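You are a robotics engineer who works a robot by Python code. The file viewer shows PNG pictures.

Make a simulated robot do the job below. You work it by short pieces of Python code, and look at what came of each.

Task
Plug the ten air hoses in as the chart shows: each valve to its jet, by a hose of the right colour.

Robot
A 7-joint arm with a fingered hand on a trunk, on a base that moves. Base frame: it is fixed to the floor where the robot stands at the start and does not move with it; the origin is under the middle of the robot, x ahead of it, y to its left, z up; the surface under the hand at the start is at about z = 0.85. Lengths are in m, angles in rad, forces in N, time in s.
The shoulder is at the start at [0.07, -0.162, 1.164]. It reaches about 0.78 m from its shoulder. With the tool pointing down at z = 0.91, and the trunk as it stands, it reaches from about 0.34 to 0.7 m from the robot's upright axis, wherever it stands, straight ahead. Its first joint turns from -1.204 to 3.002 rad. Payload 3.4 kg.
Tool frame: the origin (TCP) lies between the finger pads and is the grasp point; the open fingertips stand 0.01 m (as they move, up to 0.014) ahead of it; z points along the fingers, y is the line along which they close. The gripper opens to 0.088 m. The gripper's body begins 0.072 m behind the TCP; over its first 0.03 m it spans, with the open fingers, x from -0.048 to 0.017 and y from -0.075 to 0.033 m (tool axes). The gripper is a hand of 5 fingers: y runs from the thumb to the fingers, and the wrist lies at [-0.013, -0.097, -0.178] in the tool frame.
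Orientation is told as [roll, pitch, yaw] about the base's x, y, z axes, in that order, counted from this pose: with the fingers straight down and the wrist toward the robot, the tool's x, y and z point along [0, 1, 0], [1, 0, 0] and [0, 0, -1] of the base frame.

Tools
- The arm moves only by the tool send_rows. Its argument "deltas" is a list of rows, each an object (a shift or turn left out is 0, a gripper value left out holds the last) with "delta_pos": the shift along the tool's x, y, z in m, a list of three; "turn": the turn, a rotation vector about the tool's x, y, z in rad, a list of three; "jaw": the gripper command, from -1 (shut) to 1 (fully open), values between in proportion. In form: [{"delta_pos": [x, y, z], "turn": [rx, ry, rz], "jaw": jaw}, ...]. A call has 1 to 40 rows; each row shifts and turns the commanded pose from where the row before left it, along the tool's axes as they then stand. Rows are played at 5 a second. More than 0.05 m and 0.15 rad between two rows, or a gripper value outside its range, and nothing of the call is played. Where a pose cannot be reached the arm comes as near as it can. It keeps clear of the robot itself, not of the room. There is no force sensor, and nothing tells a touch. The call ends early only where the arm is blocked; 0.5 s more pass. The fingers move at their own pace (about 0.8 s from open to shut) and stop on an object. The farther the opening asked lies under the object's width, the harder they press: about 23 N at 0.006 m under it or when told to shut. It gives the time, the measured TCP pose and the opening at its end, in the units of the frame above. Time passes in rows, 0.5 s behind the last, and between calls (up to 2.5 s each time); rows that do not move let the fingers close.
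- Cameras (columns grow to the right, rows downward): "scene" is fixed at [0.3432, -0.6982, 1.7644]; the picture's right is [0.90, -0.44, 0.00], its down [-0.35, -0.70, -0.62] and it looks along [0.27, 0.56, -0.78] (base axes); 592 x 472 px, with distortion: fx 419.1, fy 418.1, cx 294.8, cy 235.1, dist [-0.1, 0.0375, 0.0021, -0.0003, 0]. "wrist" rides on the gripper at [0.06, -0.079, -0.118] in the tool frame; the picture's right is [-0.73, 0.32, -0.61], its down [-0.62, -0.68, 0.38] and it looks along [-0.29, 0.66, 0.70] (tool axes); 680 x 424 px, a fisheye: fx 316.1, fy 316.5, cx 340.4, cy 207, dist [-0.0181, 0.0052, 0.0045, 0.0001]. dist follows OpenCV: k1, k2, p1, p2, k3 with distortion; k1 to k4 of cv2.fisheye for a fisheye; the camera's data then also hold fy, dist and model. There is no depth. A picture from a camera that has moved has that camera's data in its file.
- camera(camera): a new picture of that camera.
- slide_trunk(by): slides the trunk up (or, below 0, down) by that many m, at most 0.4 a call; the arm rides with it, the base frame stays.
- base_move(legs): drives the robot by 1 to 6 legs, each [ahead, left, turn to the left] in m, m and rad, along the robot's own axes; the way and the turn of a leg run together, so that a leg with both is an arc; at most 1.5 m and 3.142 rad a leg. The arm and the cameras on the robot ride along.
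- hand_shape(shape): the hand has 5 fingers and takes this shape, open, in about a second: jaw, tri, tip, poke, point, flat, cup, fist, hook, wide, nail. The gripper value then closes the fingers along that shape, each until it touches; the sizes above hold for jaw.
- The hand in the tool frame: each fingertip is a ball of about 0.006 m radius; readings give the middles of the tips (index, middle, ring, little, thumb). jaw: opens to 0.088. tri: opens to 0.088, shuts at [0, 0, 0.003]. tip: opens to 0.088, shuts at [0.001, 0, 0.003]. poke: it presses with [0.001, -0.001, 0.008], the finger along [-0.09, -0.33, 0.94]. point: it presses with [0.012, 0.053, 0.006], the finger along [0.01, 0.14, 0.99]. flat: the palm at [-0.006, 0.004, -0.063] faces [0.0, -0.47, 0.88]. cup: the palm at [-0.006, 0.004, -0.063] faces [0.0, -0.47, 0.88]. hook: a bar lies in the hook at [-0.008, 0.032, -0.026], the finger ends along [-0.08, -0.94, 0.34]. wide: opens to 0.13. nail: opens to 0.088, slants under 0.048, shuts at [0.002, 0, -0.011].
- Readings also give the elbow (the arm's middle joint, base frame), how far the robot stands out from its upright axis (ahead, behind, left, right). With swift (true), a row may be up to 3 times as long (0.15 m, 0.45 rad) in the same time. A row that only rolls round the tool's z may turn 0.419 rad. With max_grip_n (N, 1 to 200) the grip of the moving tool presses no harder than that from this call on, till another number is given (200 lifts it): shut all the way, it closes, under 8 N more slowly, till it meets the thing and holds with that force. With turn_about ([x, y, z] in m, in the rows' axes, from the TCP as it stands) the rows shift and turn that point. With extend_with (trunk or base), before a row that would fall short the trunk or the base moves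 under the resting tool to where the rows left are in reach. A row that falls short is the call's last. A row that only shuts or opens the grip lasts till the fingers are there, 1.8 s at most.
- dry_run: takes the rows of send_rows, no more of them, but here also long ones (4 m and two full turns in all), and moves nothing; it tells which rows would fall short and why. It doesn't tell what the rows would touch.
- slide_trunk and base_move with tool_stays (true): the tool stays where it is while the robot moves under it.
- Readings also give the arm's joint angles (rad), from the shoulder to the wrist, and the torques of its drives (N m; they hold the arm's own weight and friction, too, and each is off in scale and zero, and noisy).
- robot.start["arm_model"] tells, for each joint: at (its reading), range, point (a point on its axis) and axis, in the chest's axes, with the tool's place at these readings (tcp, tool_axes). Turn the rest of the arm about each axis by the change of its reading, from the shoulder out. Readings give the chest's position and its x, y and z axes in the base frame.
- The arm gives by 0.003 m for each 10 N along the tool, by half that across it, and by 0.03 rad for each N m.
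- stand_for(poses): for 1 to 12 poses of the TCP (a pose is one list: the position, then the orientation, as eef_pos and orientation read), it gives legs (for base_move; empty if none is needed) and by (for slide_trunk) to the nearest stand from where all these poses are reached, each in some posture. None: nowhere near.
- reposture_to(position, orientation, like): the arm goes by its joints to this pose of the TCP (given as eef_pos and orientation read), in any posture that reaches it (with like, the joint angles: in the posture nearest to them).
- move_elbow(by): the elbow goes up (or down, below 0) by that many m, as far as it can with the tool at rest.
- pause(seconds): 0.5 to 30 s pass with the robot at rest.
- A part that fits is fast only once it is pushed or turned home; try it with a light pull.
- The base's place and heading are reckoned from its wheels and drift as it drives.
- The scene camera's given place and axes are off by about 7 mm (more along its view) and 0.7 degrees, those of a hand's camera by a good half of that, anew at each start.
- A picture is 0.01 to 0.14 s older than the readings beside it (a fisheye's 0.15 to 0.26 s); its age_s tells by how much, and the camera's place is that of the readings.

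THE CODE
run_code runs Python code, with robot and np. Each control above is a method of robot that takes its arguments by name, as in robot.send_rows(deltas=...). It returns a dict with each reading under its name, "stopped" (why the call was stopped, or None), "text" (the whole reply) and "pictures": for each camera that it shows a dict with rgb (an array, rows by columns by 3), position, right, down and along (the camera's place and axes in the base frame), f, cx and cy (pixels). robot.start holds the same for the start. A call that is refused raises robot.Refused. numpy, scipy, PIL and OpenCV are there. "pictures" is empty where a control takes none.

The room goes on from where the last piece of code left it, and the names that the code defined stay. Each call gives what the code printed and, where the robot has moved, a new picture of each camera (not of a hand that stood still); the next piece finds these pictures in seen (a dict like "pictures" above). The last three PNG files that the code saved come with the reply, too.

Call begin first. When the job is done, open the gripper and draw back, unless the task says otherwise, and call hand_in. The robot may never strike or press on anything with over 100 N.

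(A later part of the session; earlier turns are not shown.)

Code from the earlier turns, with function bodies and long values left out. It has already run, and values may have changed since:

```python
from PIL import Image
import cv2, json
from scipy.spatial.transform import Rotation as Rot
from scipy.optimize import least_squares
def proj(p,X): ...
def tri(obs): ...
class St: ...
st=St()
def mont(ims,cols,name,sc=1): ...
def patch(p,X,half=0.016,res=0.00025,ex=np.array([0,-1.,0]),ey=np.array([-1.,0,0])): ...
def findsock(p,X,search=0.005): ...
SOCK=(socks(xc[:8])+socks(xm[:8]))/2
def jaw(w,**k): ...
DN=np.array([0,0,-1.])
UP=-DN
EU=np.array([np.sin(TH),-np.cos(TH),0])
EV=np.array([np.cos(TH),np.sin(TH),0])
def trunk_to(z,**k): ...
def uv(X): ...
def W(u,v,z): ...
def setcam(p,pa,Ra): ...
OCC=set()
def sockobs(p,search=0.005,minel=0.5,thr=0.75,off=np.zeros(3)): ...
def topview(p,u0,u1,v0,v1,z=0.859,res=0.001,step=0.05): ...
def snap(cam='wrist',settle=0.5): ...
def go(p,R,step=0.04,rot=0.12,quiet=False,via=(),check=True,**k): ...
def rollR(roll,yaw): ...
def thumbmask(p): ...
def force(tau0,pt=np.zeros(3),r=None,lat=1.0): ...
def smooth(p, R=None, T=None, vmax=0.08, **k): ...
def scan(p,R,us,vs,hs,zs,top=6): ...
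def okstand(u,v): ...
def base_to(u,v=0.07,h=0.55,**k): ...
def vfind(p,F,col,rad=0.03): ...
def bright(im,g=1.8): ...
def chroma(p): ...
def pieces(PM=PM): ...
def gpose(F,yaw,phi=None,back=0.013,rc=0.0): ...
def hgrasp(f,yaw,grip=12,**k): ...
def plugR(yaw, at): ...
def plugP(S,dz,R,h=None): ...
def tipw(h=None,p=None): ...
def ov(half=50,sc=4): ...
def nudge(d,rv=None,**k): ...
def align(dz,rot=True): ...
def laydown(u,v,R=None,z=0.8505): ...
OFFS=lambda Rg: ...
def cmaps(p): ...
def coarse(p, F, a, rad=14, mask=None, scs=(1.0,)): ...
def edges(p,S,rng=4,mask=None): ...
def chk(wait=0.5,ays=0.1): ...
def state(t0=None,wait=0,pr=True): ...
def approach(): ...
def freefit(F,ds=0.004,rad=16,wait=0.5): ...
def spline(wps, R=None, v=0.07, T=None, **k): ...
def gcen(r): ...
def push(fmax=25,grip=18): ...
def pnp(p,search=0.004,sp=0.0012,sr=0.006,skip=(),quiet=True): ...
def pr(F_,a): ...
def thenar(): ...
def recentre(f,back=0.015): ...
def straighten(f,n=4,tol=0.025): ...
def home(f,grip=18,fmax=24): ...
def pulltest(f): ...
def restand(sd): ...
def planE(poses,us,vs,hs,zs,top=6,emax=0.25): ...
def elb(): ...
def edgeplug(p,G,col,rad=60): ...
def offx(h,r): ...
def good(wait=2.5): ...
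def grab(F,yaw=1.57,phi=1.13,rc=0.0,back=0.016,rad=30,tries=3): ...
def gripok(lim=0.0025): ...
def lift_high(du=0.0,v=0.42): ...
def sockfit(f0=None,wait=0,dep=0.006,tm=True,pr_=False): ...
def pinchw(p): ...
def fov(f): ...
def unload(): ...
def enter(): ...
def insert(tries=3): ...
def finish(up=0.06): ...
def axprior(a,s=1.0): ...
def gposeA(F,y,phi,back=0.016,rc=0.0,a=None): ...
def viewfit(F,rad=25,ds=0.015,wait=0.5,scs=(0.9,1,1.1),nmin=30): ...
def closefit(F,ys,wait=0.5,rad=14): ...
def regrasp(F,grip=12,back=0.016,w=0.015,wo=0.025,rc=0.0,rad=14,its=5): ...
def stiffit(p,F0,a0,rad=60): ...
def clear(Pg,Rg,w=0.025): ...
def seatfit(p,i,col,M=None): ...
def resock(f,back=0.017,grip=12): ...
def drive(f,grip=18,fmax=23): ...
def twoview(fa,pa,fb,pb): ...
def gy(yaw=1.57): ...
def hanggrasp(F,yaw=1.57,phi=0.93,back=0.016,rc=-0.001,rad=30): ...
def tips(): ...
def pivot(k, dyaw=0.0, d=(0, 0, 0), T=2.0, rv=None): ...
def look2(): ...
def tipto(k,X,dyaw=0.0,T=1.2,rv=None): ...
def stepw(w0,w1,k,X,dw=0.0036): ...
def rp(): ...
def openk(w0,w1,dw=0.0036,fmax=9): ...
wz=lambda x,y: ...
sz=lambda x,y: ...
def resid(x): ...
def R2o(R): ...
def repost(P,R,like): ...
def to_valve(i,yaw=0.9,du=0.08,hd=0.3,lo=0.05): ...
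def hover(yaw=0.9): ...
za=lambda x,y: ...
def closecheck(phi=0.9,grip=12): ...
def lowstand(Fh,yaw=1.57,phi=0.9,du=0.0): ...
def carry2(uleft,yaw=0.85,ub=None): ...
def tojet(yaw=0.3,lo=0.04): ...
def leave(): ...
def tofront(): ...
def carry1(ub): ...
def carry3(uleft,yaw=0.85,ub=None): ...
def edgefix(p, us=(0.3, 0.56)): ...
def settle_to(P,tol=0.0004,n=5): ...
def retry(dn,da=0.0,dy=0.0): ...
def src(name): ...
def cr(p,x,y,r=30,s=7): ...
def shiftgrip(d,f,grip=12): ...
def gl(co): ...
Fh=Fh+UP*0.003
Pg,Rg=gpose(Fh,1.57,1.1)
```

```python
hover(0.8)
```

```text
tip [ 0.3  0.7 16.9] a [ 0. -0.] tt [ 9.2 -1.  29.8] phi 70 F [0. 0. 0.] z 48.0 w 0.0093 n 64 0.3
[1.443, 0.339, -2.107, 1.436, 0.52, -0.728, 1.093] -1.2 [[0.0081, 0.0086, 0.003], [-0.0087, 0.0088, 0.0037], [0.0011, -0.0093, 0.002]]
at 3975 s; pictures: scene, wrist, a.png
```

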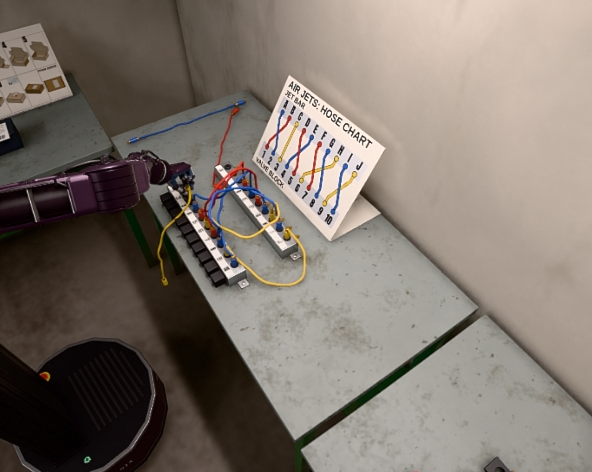

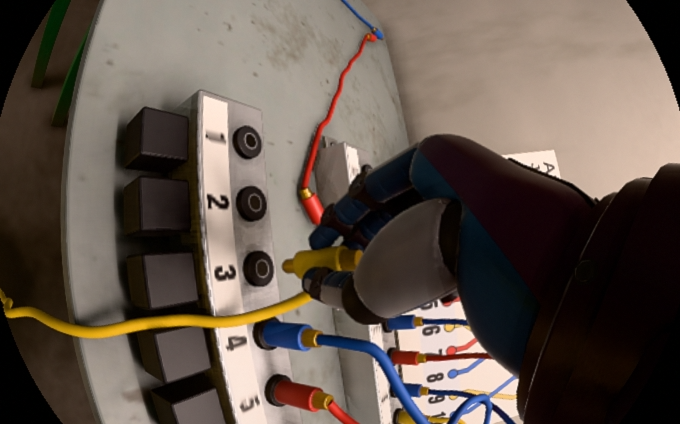

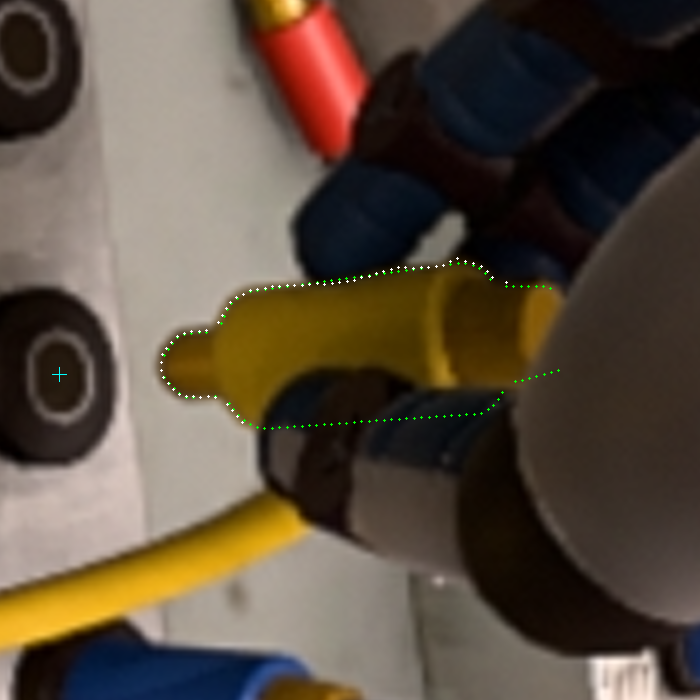

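```python
ok=insert();print(ok,st.r['grip_width'],np.array(st.r['fingertips'])[[0,1,4]].tolist())
```

```text
tip [-0.1 -0.4  6.6] a [ 0.01 -0.02] tt [ 9.5 -1.5 29.5] phi 69 F [0. 0. 0.] z 37.6 w 0.0093 n 64 0.37
tip [-0.6 -0.6  4.2] a [ 0.   -0.01] tt [ 9.7 -1.8 29.3] phi 69 F [0. 0. 0.] z 35.0 w 0.0093 n 65 0.32
tip [-0.1  0.4  2.3] a [-0.   -0.02] tt [ 9.9 -1.9 29.2] phi 68 F [0. 0. 0.] z 33.2 w 0.0093 n 64 0.26
in dep/dz/F 0.0/-0.1/1.2 1.0/1.3/1.0 2.8/2.1/3.5 3.1/3.1/4.6 4.2/4.4/4.2 6.4/6.1/5.2 tip [ 0.5  0.1 -6.4]
home dep/F/zp/tilt/e 6.0/8/22.1/0.06/1.8 7.5/11/21.7/0.05/1.8 8.4/14/20.1/0.05/0.6 9.0/15/18.9/0.05/0.5 11.9/12/16.4/0.03/0.8 13.0/14/15.2/0.04/0.7 13.1/17/15.0/0.04/0.7
True 0.007 [[0.0081, 0.0086, 0.003], [-0.0079, 0.0091, 0.003], [0.0003, -0.0084, 0.001]]
at 3995 s; pictures: scene, wrist, a.png
```

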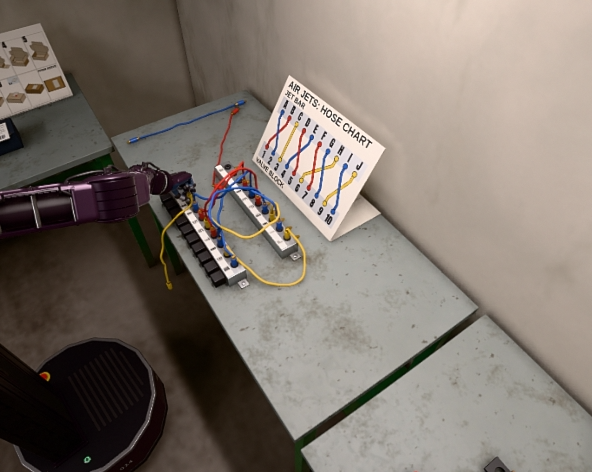

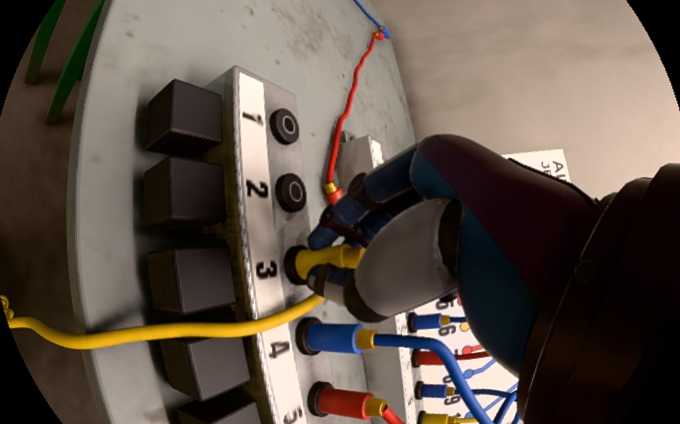

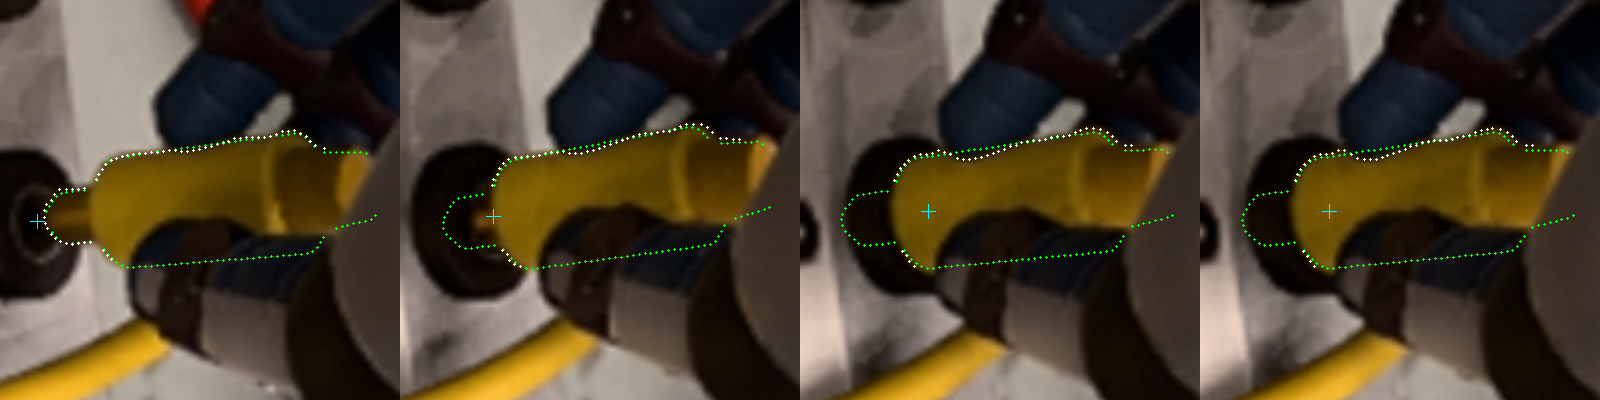

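```python
finish(0.04)
spline([st.p-EU*0.03+UP*0.025-EV*0.005,st.p-EU*0.05+UP*0.09-EV*0.02],T=2.4)
tofront();p=snap(settle=0.6);ps=snap('scene',0)
mont([bright(cr(ps,170,295,35,7),1.6)],1,'a.png')
```

```text
pull -4.6 N, depth 13.2 -> 13.0
dep 13.0 axis [ 0.004 -0.055] n 76 0.23 tcp [ 2.5 -3.8 36.8]
base u,v,h [-0.059 -0.199  0.298] stop None
at 4015 s; pictures: scene, wrist, b.png, a.png
```

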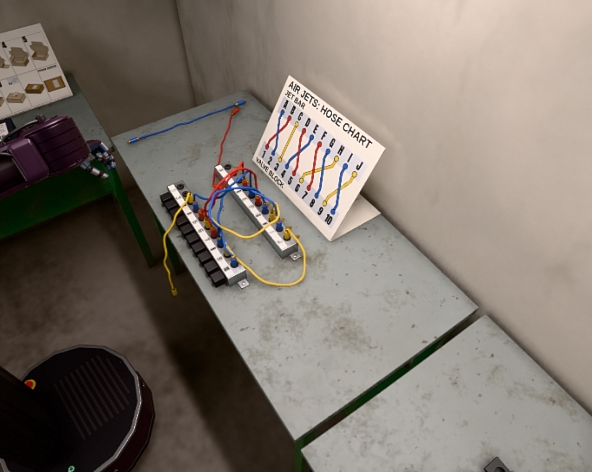

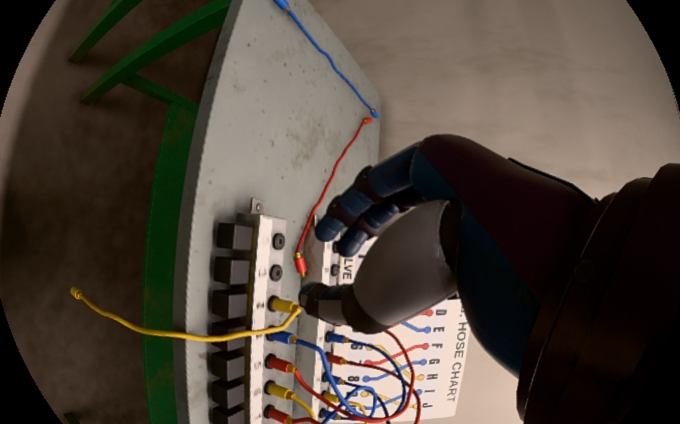

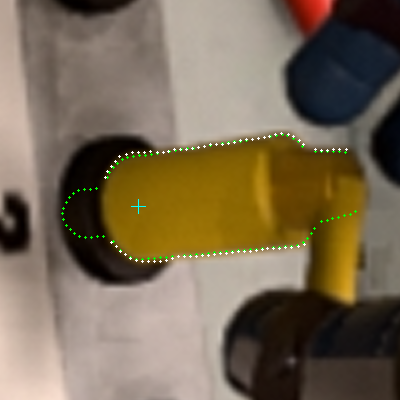

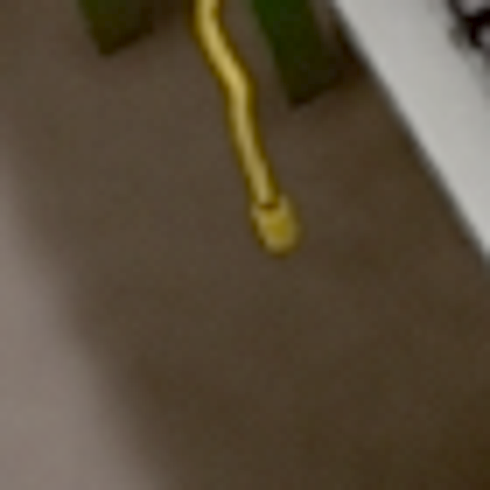

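```python
X,e=tri([(p,np.array((75,292.))),(ps,np.array((174,292.)))]);print(uv(X),e)
st.col='y';st.si=12;st.ax=DN.copy();st.axs=0.01;st.tol=0.0006
f=lowstand(X+DN*0.01,1.57,0.9,-0.02)
```

```text
[-0.074   0.3063  0.5856] [0.6476125834810681, 0.3660396680470892]
base u,v,h [-0.065 -0.218  0.299] stop None
base u,v,h [-0.091 -0.268  0.15 ] stop None
[-0.0738  0.1905  0.7031] [0.228 0.065 1.01 ]
t 4026.9 uvz [-0.0732  0.2341  0.6929] err [-0.5 -0.8  1.8] w 0.0286 q [ 1.44  0.56 -2.22  1.8  -0.13 -0.41  0.77]
[0.217 0.075 1.009]
view [-0.0722  0.3036  0.5826] axis [ 0.    0.01 -1.  ] n 68 0.3 bias 0.5 sc 0.71
at 4028 s; pictures: scene, wrist, a.png
```

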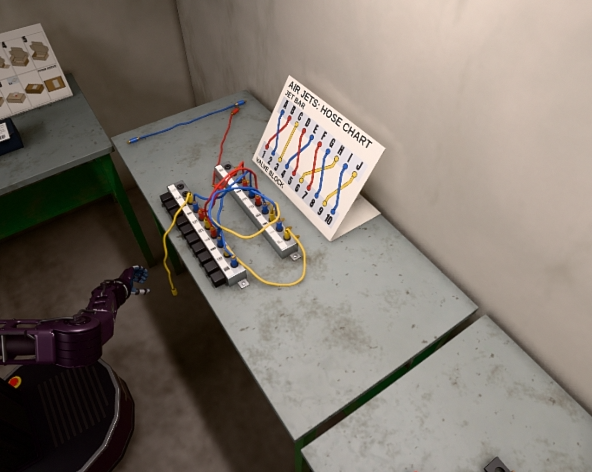

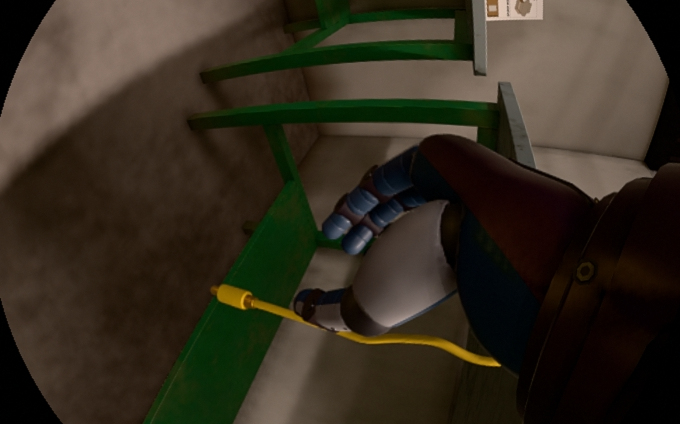

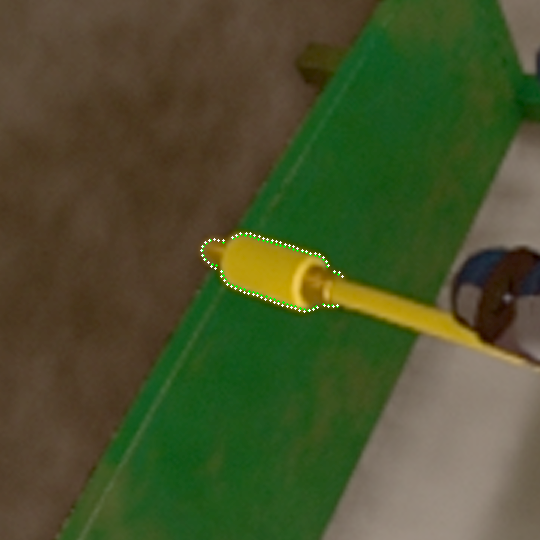

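```python
print(grab(f['F'],1.57,0.95,rc=-0.0002,tries=1));print(st.r['fingertips'])
```

```text
view [-0.0737  0.3046  0.5809] axis [ 0.  0. -1.] n 92 0.2 bias 0.5 sc 0.87
view [-0.0704  0.3046  0.5809] axis [-0.  0. -1.] n 83 0.26 bias 0.54 sc 0.81
tri [-0.0739  0.3084  0.5781] [ 0.  0. -1.] clear 15
view [-0.0731  0.3064  0.5789] axis [ 0. -0. -1.] n 64 0.28 bias 0.65 sc 0.63
narrow err across -3.4 along 1.3 phi 55 axis [ 0.03 -0.   -1.  ] 76 0.31 0.75 0.61
   free y 1.6 82
narrow err across 3.3 along 0.3 phi 55 axis [ 0.02 -0.02 -1.  ] 83 0.36 0.74 0.75
   free y -1.7 92
narrow err across -1.0 along 0.5 phi 55 axis [ 0.02 -0.01 -1.  ] 76 0.35 0.71 0.6
   free y -0.9 79
narrow err across 0.1 along -0.3 phi 54 axis [ 0.03 -0.   -1.  ] 75 0.3 0.69 0.65
inhand tip [15.5 -1.1 26.9] ay -0.106 phi 54.6 back 17.5 off [-0.9 -0.2  0.6] n 77 rms 0.47 w 0.0116
inhand tip [15.5 -1.  27. ] ay -0.104 phi 54.8 back 17.6 off [-0.8 -0.2  0.6] n 77 rms 0.48 w 0.0116
GOOD off -1.1 -1.0 dy 0.6 w 0.0116
True
[[0.0055, 0.0117, 0.0025], [-0.0086, 0.0111, 0.0035], [-0.0232, 0.0062, -0.0001], [-0.0357, 0.0063, -0.0111], [0.0, -0.0088, 0.0013]]
at 4059 s; pictures: scene, wrist, b.png, a.png
```

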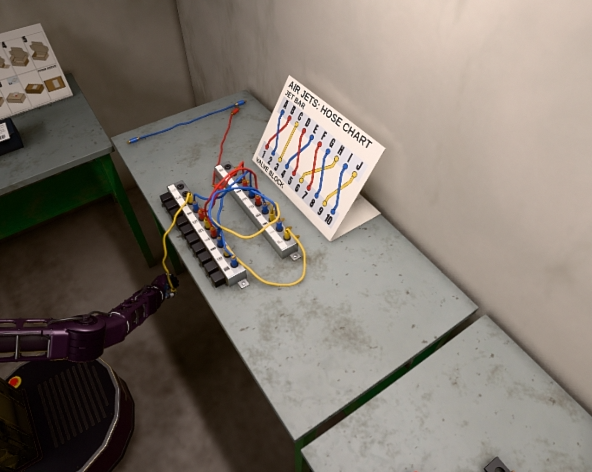

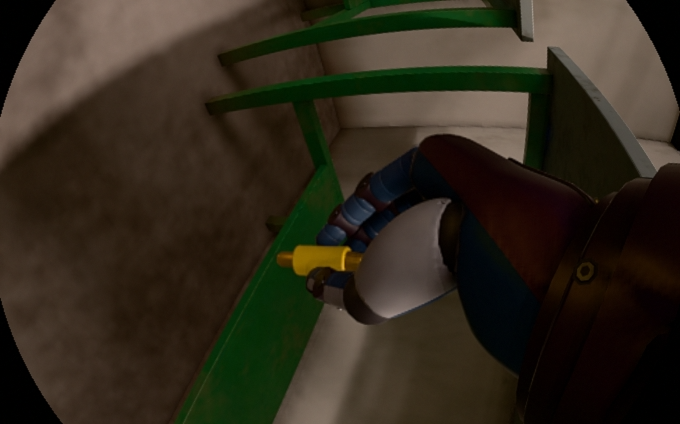

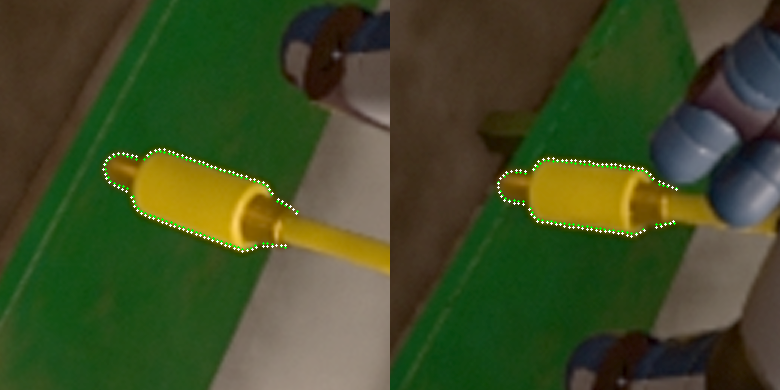

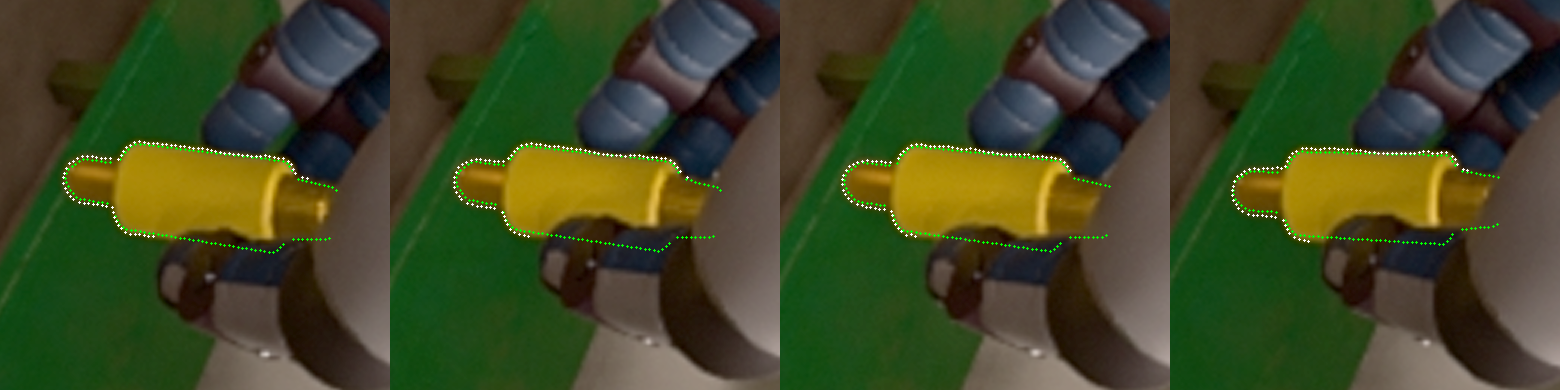

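```python
carry1(-0.15);carry3(-0.23);print(np.array(st.r['fingertips'])[[0,1,4]].tolist())
```

```text
inhand tip [13.7 -0.7 27.5] ay -0.061 phi 58.8 back 16.8 off [ 0.  -0.1 -0. ] n 73 rms 0.3 w 0.01
inhand tip [13.9 -1.  27.3] ay -0.108 phi 57.8 back 17.4 off [0. 0. 0.] n 73 rms 0.49 w 0.0098
base u,v,h [-0.147 -0.253  0.148] stop None
inhand tip [13.  -0.4 28.1] ay -0.084 phi 61.0 back 17.6 off [ 0.4 -0.1 -0.2] n 75 rms 0.26 w 0.0098
[-0.1603  0.274   1.0468]
inhand tip [13.5 -0.1 27.9] ay -0.083 phi 59.3 back 17.7 off [ 0.1 -0.  -0. ] n 74 rms 0.25 w 0.0098
base u,v,h [-0.178 -0.076  0.218] stop None
[1.841, 0.38, -2.028, 2.059, 0.686, -1.148, 1.098] [0.042 0.298 1.361]
inhand tip [13.3  0.  28.1] ay -0.079 phi 60.1 back 17.7 off [ 0.2  0.  -0.1] n 74 rms 0.28 w 0.0098
localize n 5 shift mm [-1.286   2.9151] rot 0.0016 rms mm 0.17
[[0.0038, 0.0127, 0.0033], [-0.0104, 0.0099, 0.003], [-0.0003, -0.0085, 0.0014]]
at 4079 s; pictures: scene, wrist
```

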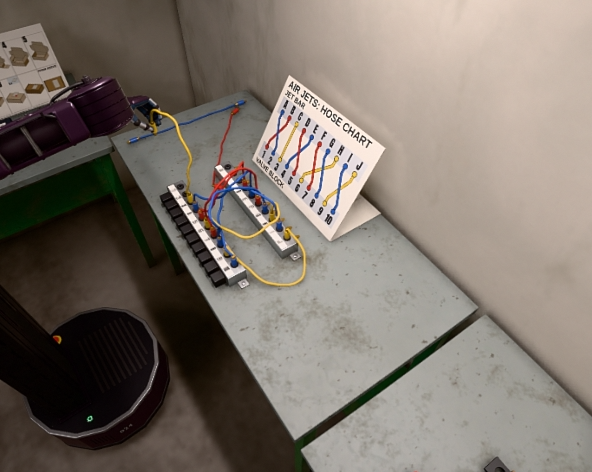

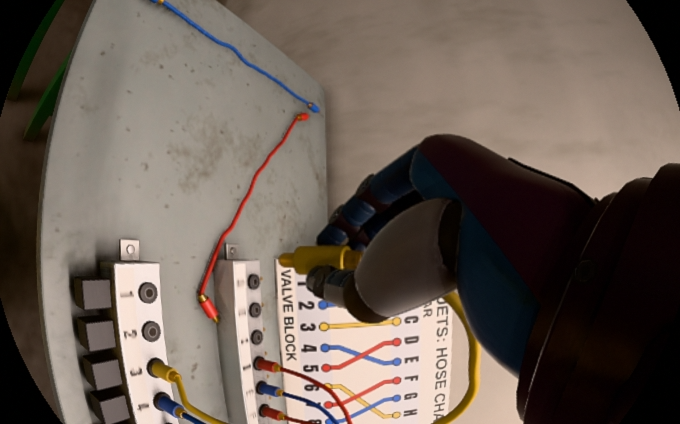

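```python
tojet(0.3);hover(0.3);state(wait=0.5)
```

```text
inhand tip [11.9 -0.4 28.3] ay -0.07 phi 64.3 back 16.6 off [ 1.3 -0.  -0.6] n 75 rms 0.47 w 0.0084
localize: only 2
tip [-39.7   2.3  49.4] a [0.06 0.03] tt [11.9 -0.4 28.3] phi 64 F [0. 0. 0.] z 79.9 w 0.0084 n 75 0.44
[1.454, 0.115, -2.066, 0.937, 0.763, -0.935, 0.997] [-0.044  0.305  1.244] 1.4
tip [-0.1  1.3 16.5] a [-0.01  0.01] tt [12.4  0.7 29.5] phi 64 F [0. 0. 0.] z 48.3 w 0.0081 n 69 0.3
[1.391, 0.239, -2.011, 0.974, 0.7, -0.843, 0.997] 0.1 [[0.0052, 0.0133, 0.0052], [-0.0092, 0.0097, 0.0039], [0.0008, -0.0084, 0.0021]]
tip [-0.1  1.2 16.5] a [-0.01  0.01] tt [12.4  0.7 29.5] phi 64 F [0. 0. 0.] z 48.3 w 0.0081 n 69 0.26
at 4088 s; pictures: scene, wrist, a.png
```

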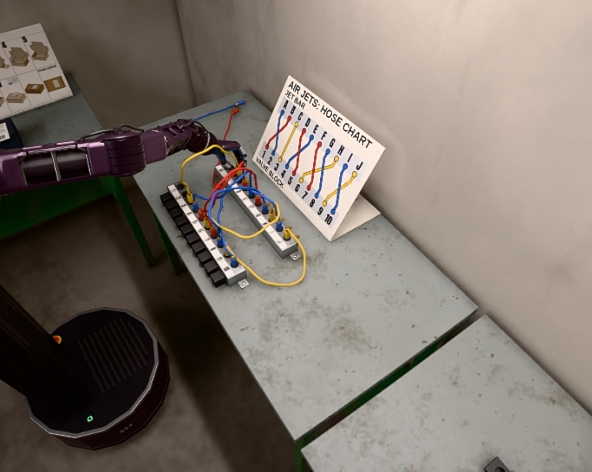

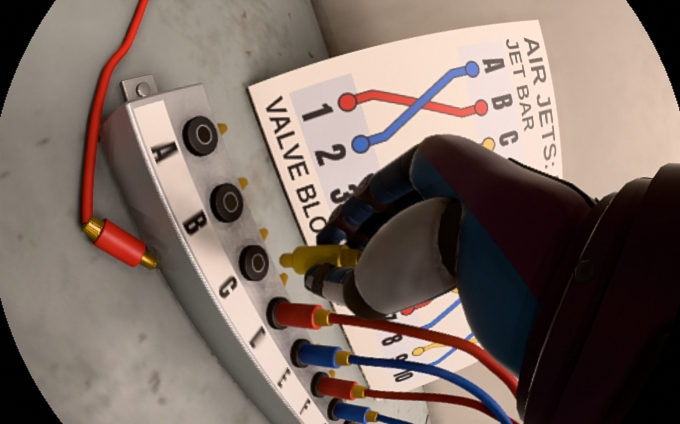

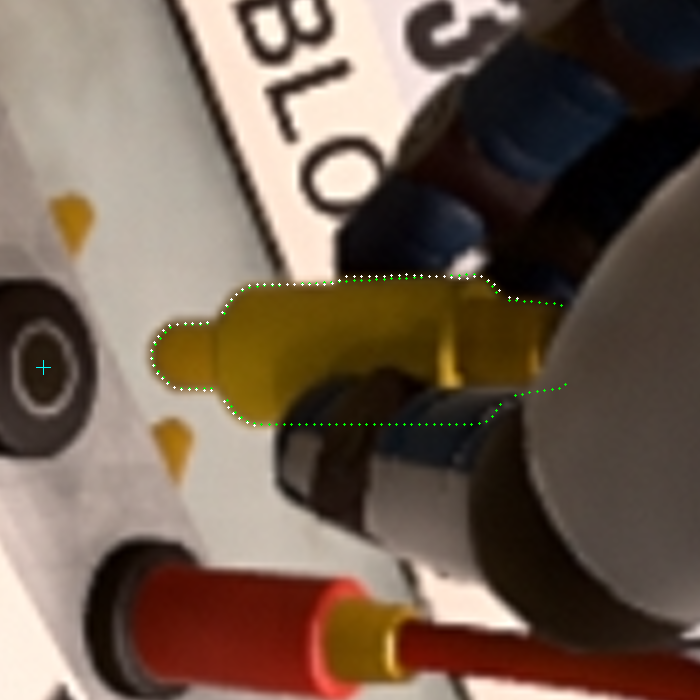

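```python
ok=insert();print(ok,st.r['grip_width'],np.array(st.r['fingertips'])[[0,1,4]].tolist())
```

```text
tip [-1.5 -1.2  7.8] a [-0.   -0.04] tt [12.9 -0.8 28.1] phi 63 F [0. 0. 0.] z 38.7 w 0.0089 n 68 0.33
pnp: none
tip [ 2.  -0.1  2.7] a [0.03 0.01] tt [12.  -0.7 28.5] phi 65 F [0. 0. 0.] z 33.5 w 0.0094 n 69 0.38
tip [-0.9  0.1  3.4] a [0.03 0.01] tt [12.1 -0.7 28.4] phi 65 F [0. 0. 0.] z 34.1 w 0.0094 n 71 0.4
pnp: none
tip [-0.3  0.1  1.6] a [0.01 0.01] tt [12.3 -0.3 29. ] phi 64 F [0. 0. 0.] z 32.9 w 0.0077 n 70 0.25
pnp: none
pnp: none
rim dep/dz/F 0.2/0.2/2.7 1.1/1.0/5.5 1.0/1.3/7.4 tip [ 0.5  1.8 -1. ]
pnp: none
tip [-0.3  0.2 -0.7] a [0.06 0.03] tt [10.3  0.1 29.4] phi 67 F [0.7 0.1 1.7] z 30.1 w 0.0081 n 70 0.37
ray correction mm 0.1
tip [0.7 1.2 6.1] a [0.04 0.03] tt [11.4  0.3 29.3] phi 66 F [0. 0. 0.] z 37.3 w 0.0081 n 67 0.36
tip [-0.   0.1  6.6] a [-0.01  0.01] tt [11.7  0.2 28.8] phi 65 F [0. 0. 0.] z 37.6 w 0.0075 n 65 0.33
tip [-0.7  0.8  1.6] a [-0.01 -0.01] tt [11.6  0.4 29.4] phi 64 F [0. 0. 0.] z 33.0 w 0.0075 n 66 0.34
tip [ 0.1 -0.2  3.8] a [-0.01 -0.  ] tt [11.5  0.5 29.5] phi 65 F [0. 0. 0.] z 35.3 w 0.0075 n 67 0.38
in dep/dz/F -2.0/-2.6/0.3 2.1/1.0/0.5 0.8/0.6/1.8 2.3/2.4/3.6 3.5/3.3/4.2 4.5/4.6/4.6 tip [ 1.   0.7 -4.5]
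pnp: none
pnp: none
pnp: none
pnp: none
pnp: none
home dep/F/zp/tilt/e 7.2/5/22.8/0.06/0.1 7.2/8/22.8/0.05/0.6 7.8/11/22.3/0.04/0.3 10.5/12/19.6/0.05/0.2 10.8/15/18.9/0.05/0.7 13.2/11/15.9/0.04/1.1 13.6/14/15.7/0.03/0.6 14.3/17/15.1/0.03/0.6
True 0.0078 [[0.0043, 0.0124, 0.004], [-0.0094, 0.0097, 0.0031], [0.0001, -0.0073, 0.001]]
at 4111 s; pictures: scene, wrist, a.png
```

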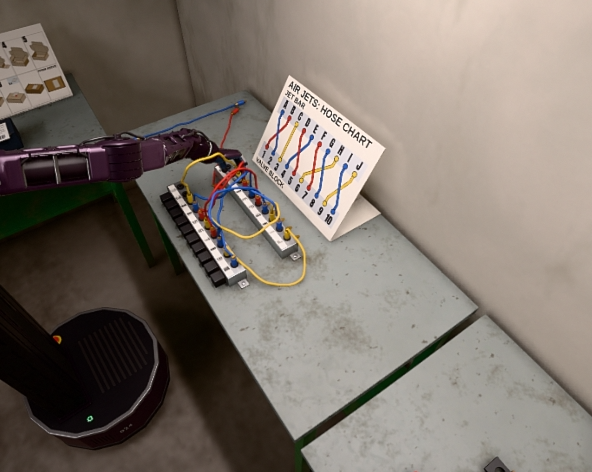

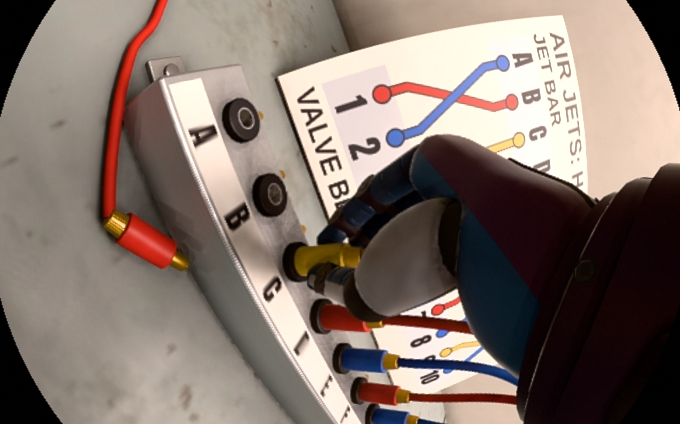

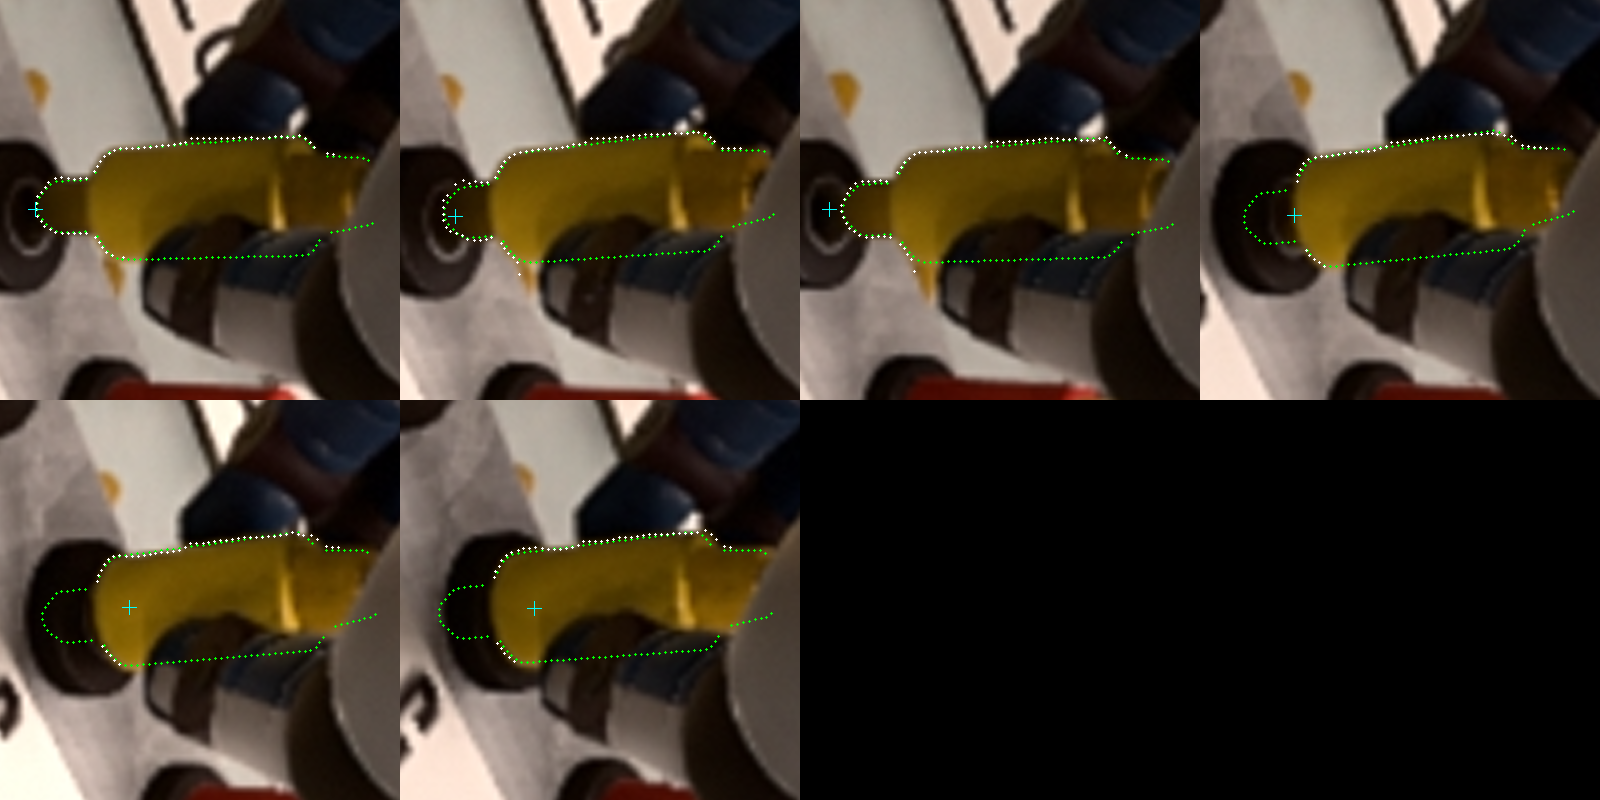

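```python
for n in ['sockobs','findsock','seatfit','patch','rawtop']: src(n)
st.r=robot.send_rows(deltas=[{'jaw':-1}],max_grip_n=14);f=sockfit(st.f,pr_=True);i0=fov(f)
for k in range(8):
    F=force(st.t0)
    if F[2]<-3.5: break
    nudge(UP*0.0017)
f=sockfit(f,wait=0.5,pr_=True);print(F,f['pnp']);mont([i0,fov(f)],2,'b.png')
```

```text
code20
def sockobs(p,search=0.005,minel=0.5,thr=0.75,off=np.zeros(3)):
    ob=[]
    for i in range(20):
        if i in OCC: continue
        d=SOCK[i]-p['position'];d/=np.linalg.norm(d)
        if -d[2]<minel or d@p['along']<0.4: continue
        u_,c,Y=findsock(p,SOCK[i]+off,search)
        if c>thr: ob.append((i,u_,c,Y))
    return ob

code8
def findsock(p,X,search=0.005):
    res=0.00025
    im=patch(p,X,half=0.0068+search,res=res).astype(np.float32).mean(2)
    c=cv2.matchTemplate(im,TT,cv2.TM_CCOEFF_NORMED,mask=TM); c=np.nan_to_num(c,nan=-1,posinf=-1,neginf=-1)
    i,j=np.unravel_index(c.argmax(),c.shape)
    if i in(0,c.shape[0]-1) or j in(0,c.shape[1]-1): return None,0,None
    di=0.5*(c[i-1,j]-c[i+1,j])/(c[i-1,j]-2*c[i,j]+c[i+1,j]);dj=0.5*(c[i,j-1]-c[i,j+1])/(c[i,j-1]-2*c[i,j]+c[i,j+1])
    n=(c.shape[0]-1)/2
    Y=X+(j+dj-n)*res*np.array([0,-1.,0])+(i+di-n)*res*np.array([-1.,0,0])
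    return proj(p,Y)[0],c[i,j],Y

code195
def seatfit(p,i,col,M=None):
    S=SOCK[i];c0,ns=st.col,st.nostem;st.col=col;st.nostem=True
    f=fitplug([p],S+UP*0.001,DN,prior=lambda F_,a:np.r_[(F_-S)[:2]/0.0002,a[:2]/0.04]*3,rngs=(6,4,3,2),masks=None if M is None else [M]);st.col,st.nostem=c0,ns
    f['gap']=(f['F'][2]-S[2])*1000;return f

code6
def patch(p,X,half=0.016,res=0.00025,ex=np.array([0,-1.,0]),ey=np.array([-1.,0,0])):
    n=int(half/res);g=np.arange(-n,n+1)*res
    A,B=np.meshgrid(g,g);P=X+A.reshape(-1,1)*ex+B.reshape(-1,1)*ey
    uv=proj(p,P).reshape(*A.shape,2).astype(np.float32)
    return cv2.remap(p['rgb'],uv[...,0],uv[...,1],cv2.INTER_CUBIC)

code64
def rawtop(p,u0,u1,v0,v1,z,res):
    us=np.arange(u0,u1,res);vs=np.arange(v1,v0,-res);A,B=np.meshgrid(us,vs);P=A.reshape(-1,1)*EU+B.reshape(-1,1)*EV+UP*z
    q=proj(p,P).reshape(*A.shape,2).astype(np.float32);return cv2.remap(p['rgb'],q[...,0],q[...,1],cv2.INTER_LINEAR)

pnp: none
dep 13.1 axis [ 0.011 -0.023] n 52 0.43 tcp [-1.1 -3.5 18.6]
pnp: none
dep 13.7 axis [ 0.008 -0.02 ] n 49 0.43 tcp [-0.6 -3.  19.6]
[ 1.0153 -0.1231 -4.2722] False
at 4113 s; pictures: scene, wrist, b.png
```

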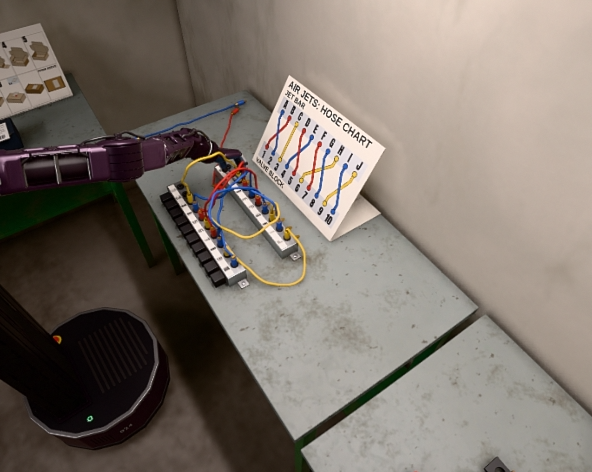

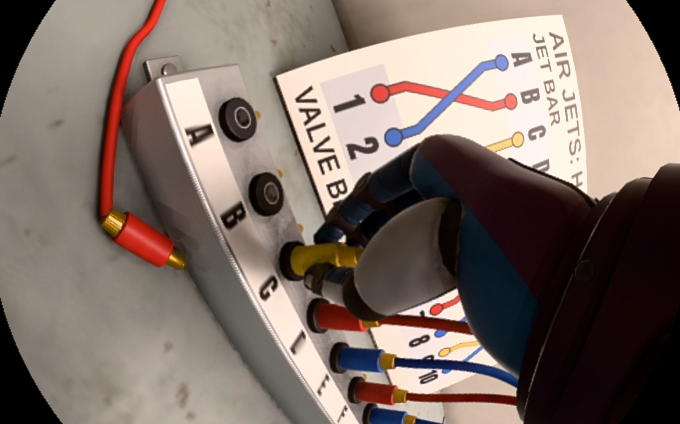

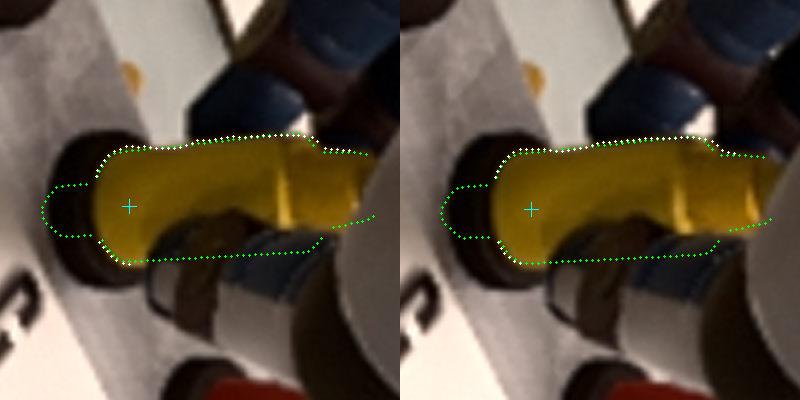

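```python
TESTP=[f['p']]
nudge(DN*0.002);jaw(0.022);smooth(st.p+UP*0.018,T=1.2);f=sockfit(f,wait=0.5,pr_=True);mont([fov(f)],1,'b.png');TESTP.append(f['p'])
OCC.add(12);st.nostem=False;smooth(st.p+UP*0.004,T=1.0)
p=leave();TESTP.append(p);print(pnp(p,quiet=False))
for i,c in ((12,'y'),(13,'r')):
    g=seatfit(p,i,c,thumbmask(p));print(i,round(g['gap'],1),np.round(uv(g['a'])[:2],3),g['n'],round(g['rms'],2))
for q in TESTP: print([(i,round(float(findsock(q,SOCK[i],0.005)[1]),2)) for i in (10,11)])
```

```text
dep 13.1 axis [-0.012 -0.019] n 74 0.26 tcp [-1.2 -2.5 37.6]
pnp [10, 11] [ 0.9  0.9  0.2  1.1 -2.   1.4] rms 0.02
[ 0.0009  0.0009  0.0002  0.0011 -0.002   0.0014]
12 -0.3 [0.001 0.003] 53 0.14
13 -0.3 [-0.018  0.029] 46 0.27
[(10, 0.58), (11, 0.0)]
[(10, 0.72), (11, 0.64)]
[(10, 0.88), (11, 0.88)]
at 4122 s; pictures: scene, wrist, b.png
```

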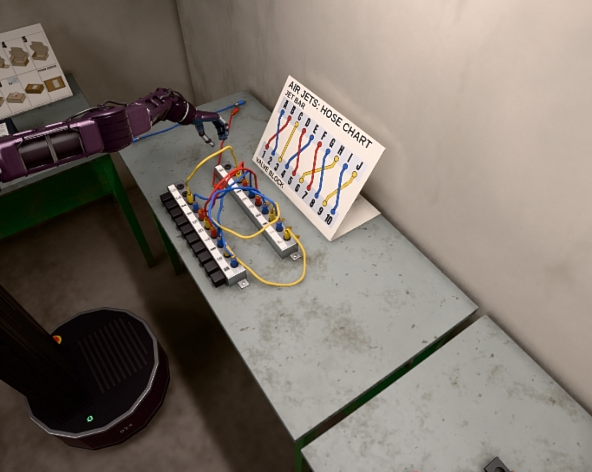

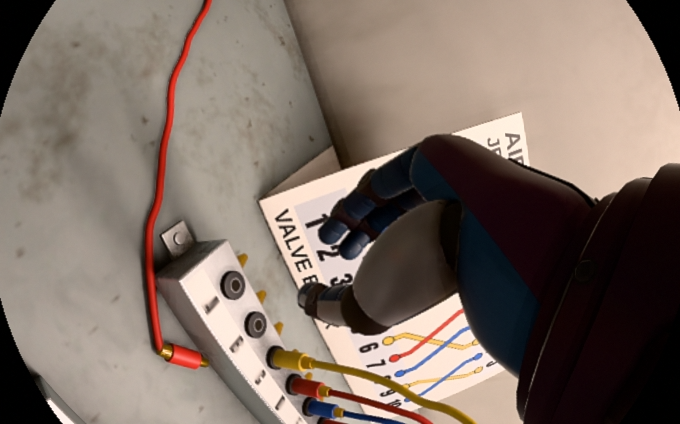

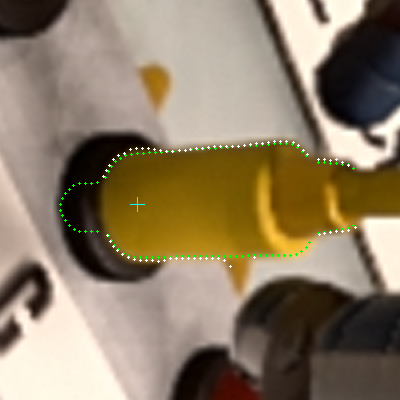

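```python
pnp(TESTP[1],quiet=False)
def findlm(p,X,T,search=0.004):
    res=0.00025;half=(T.shape[0]-1)/2*res
    im=patch(p,X,half=half+search+1e-9,res=res).astype(np.float32).mean(2);c=cv2.matchTemplate(im,T,cv2.TM_CCOEFF_NORMED)
    i,j=np.unravel_index(c.argmax(),c.shape)
    if i in(0,c.shape[0]-1) or j in(0,c.shape[1]-1): return None,0,None
    di=0.5*(c[i-1,j]-c[i+1,j])/(c[i-1,j]-2*c[i,j]+c[i+1,j]);dj=0.5*(c[i,j-1]-c[i,j+1])/(c[i,j-1]-2*c[i,j]+c[i,j+1]);n=(c.shape[0]-1)/2
    Y=X+(j+dj-n)*res*np.array([0,-1.,0])+(i+di-n)*res*np.array([-1.,0,0]);return proj(p,Y)[0],c[i,j],Y
for z in (0.884,0.886,0.888,0.890):
    o=[]
    for i in (10,11,12):
        Xl=W(SOCK[i]@EU,0.591,z);Tl=patch(TESTP[1],Xl,half=0.0085).astype(np.float32).mean(2);u_,c,Y=findlm(TESTP[2],Xl,Tl,0.005)
        o.append((round(float(c),2),None if Y is None else np.round(uv(Y-Xl)[:2]*1000,1).tolist()))
    print(z,o)
mont([topview(q,-0.26,-0.06,0.56,0.65,z=0.887,res=0.00025) for q in TESTP[1:]],1,'a.png')
```

```text
pnp [10] [-0.  0. -0. -0.  0.  0.] rms 0.0
0.884 [(0.92, [3.0, -0.9]), (0.86, [2.2, -0.8]), (0.8, [2.1, -0.8])]
0.886 [(0.92, [1.8, -0.5]), (0.88, [1.3, -0.5]), (0.81, [1.3, -0.5])]
0.888 [(0.92, [0.6, -0.1]), (0.87, [0.3, -0.1]), (0.81, [0.6, -0.1])]
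0.89 [(0.91, [-0.5, 0.4]), (0.86, [-0.7, 0.3]), (0.8, [-0.2, 0.2])]
at 4122 s; pictures: a.png
```

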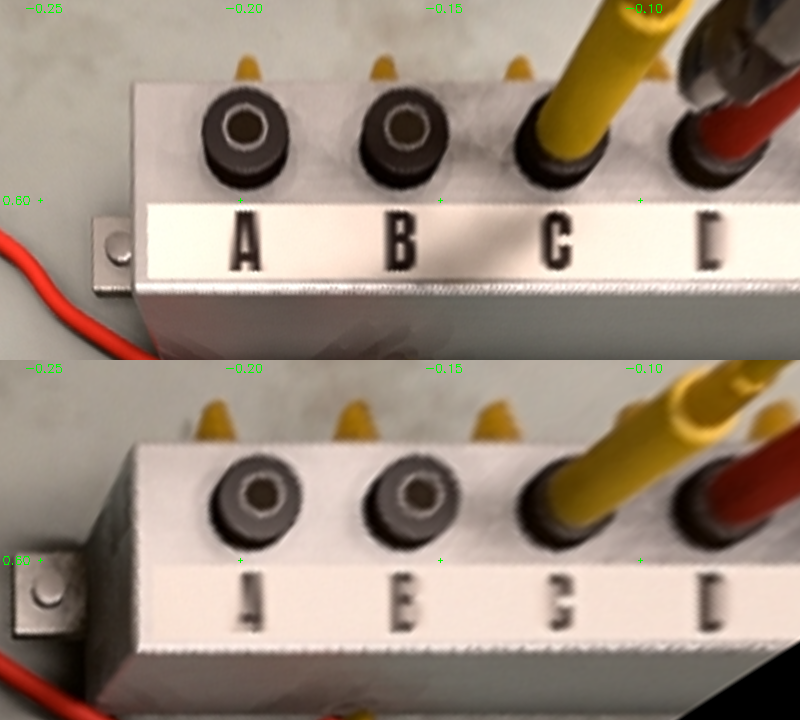

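```python
LMK=[]
def pnp(p,search=0.004,sp=0.0012,sr=0.006,skip=(),quiet=True):
    ob=[(SOCK[o[0]],o[1]) for o in sockobs(p,search,0.25,0.68) if o[0] not in skip];ns=len(ob)
    for Xl,Tl in LMK:
        dl=Xl-p['position']
        if np.linalg.norm(dl)>0.22 or dl@p['along']<0.4*np.linalg.norm(dl): continue
        u_,c,Y=findlm(p,Xl,Tl,search+0.001)
        if c>0.8: ob.append((Xl,u_))
    if len(ob)<1: print('pnp: none');return None
    XS=np.array([o[0] for o in ob]);U=np.array([o[1] for o in ob]);P0,Rq=p['fp'].copy(),p['fR'].copy();q=dict(p);st.npnp=len(ob)
    def res(x):
        setcam(q,P0+x[:3],Rot.from_rotvec(x[3:]).as_matrix()@Rq)
        return np.r_[(proj(q,XS)-U).ravel()/0.25,x[:3]/sp,x[3:]/sr]
    f=least_squares(res,np.zeros(6),loss='soft_l1',x_scale=0.001);x=f.x
    setcam(p,P0+x[:3],Rot.from_rotvec(x[3:]).as_matrix()@Rq)
    if not quiet: print('pnp sockets',ns,'labels',len(ob)-ns,np.round(x*1000,1),'rms',round(np.sqrt(np.mean(f.fun[:-6]**2))*0.25,2))
    return x
def setlm(p,i):
    LMK.clear();x=pnp(p,quiet=False)
    if x is None: return
    ims=[]
    for j in range(max(i-1,10*(i//10)),i+3):
        Xl=W(SOCK[j]@EU,SOCK[j]@EV-0.0225,0.889);im=patch(p,Xl,half=0.0085);sat=(im.max(2).astype(float)-im.min(2))/(im.max(2)+1.0)
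        if (sat>0.5).mean()<0.03: LMK.append((Xl,im.astype(np.float32).mean(2)));ims.append(np.array(Image.fromarray(im).resize((200,200))))
    print('labels',len(LMK));mont(ims,4,'c.png')
setlm(TESTP[1],12);q=TESTP[0];pnp(q,quiet=False);g=seatfit(q,12,'y',thumbmask(q)|thenar());print(g['gap']);LMK.clear()
smooth(st.p+UP*0.08-EU*0.06-EV*0.03,T=2)
st.r=robot.hand_shape(shape='nail');jaw(0.018)
trunk_to(1.38);base_to(-0.30,-0.05,0.5);print(uv(st.p))
go(W(-0.40,0.52,1.08),rollR(0,1.4),step=0.03,rot=0.1)
p=snap();ps=snap('scene',0);edgefix(p,(-0.52,-0.42))
mont([topview(p,-0.62,-0.1,0.33,0.92,res=0.0008),topview(ps,-0.62,-0.1,0.33,0.92,res=0.0008)],2,'a.png')
```

```text
pnp sockets 1 labels 0 [-0.  0. -0. -0.  0.  0.] rms 0.0
labels 2
pnp sockets 0 labels 2 [ 0.2 -0.3  0.2  1.3  0.2 -0.5] rms 0.04
-0.9555999376215096
base u,v,h [-0.308 -0.052  0.502] stop None
[-0.5826  0.5391  1.1464]
t 4133.4 uvz [-0.3993  0.5187  1.0787] err [-1.2 -0.8 -1.3] w 0.0188 q [ 1.34  0.72 -1.63  1.38  1.74 -0.74 -0.51]
edge at 0.3512
at 4134 s; pictures: scene, wrist, c.png, a.png
```

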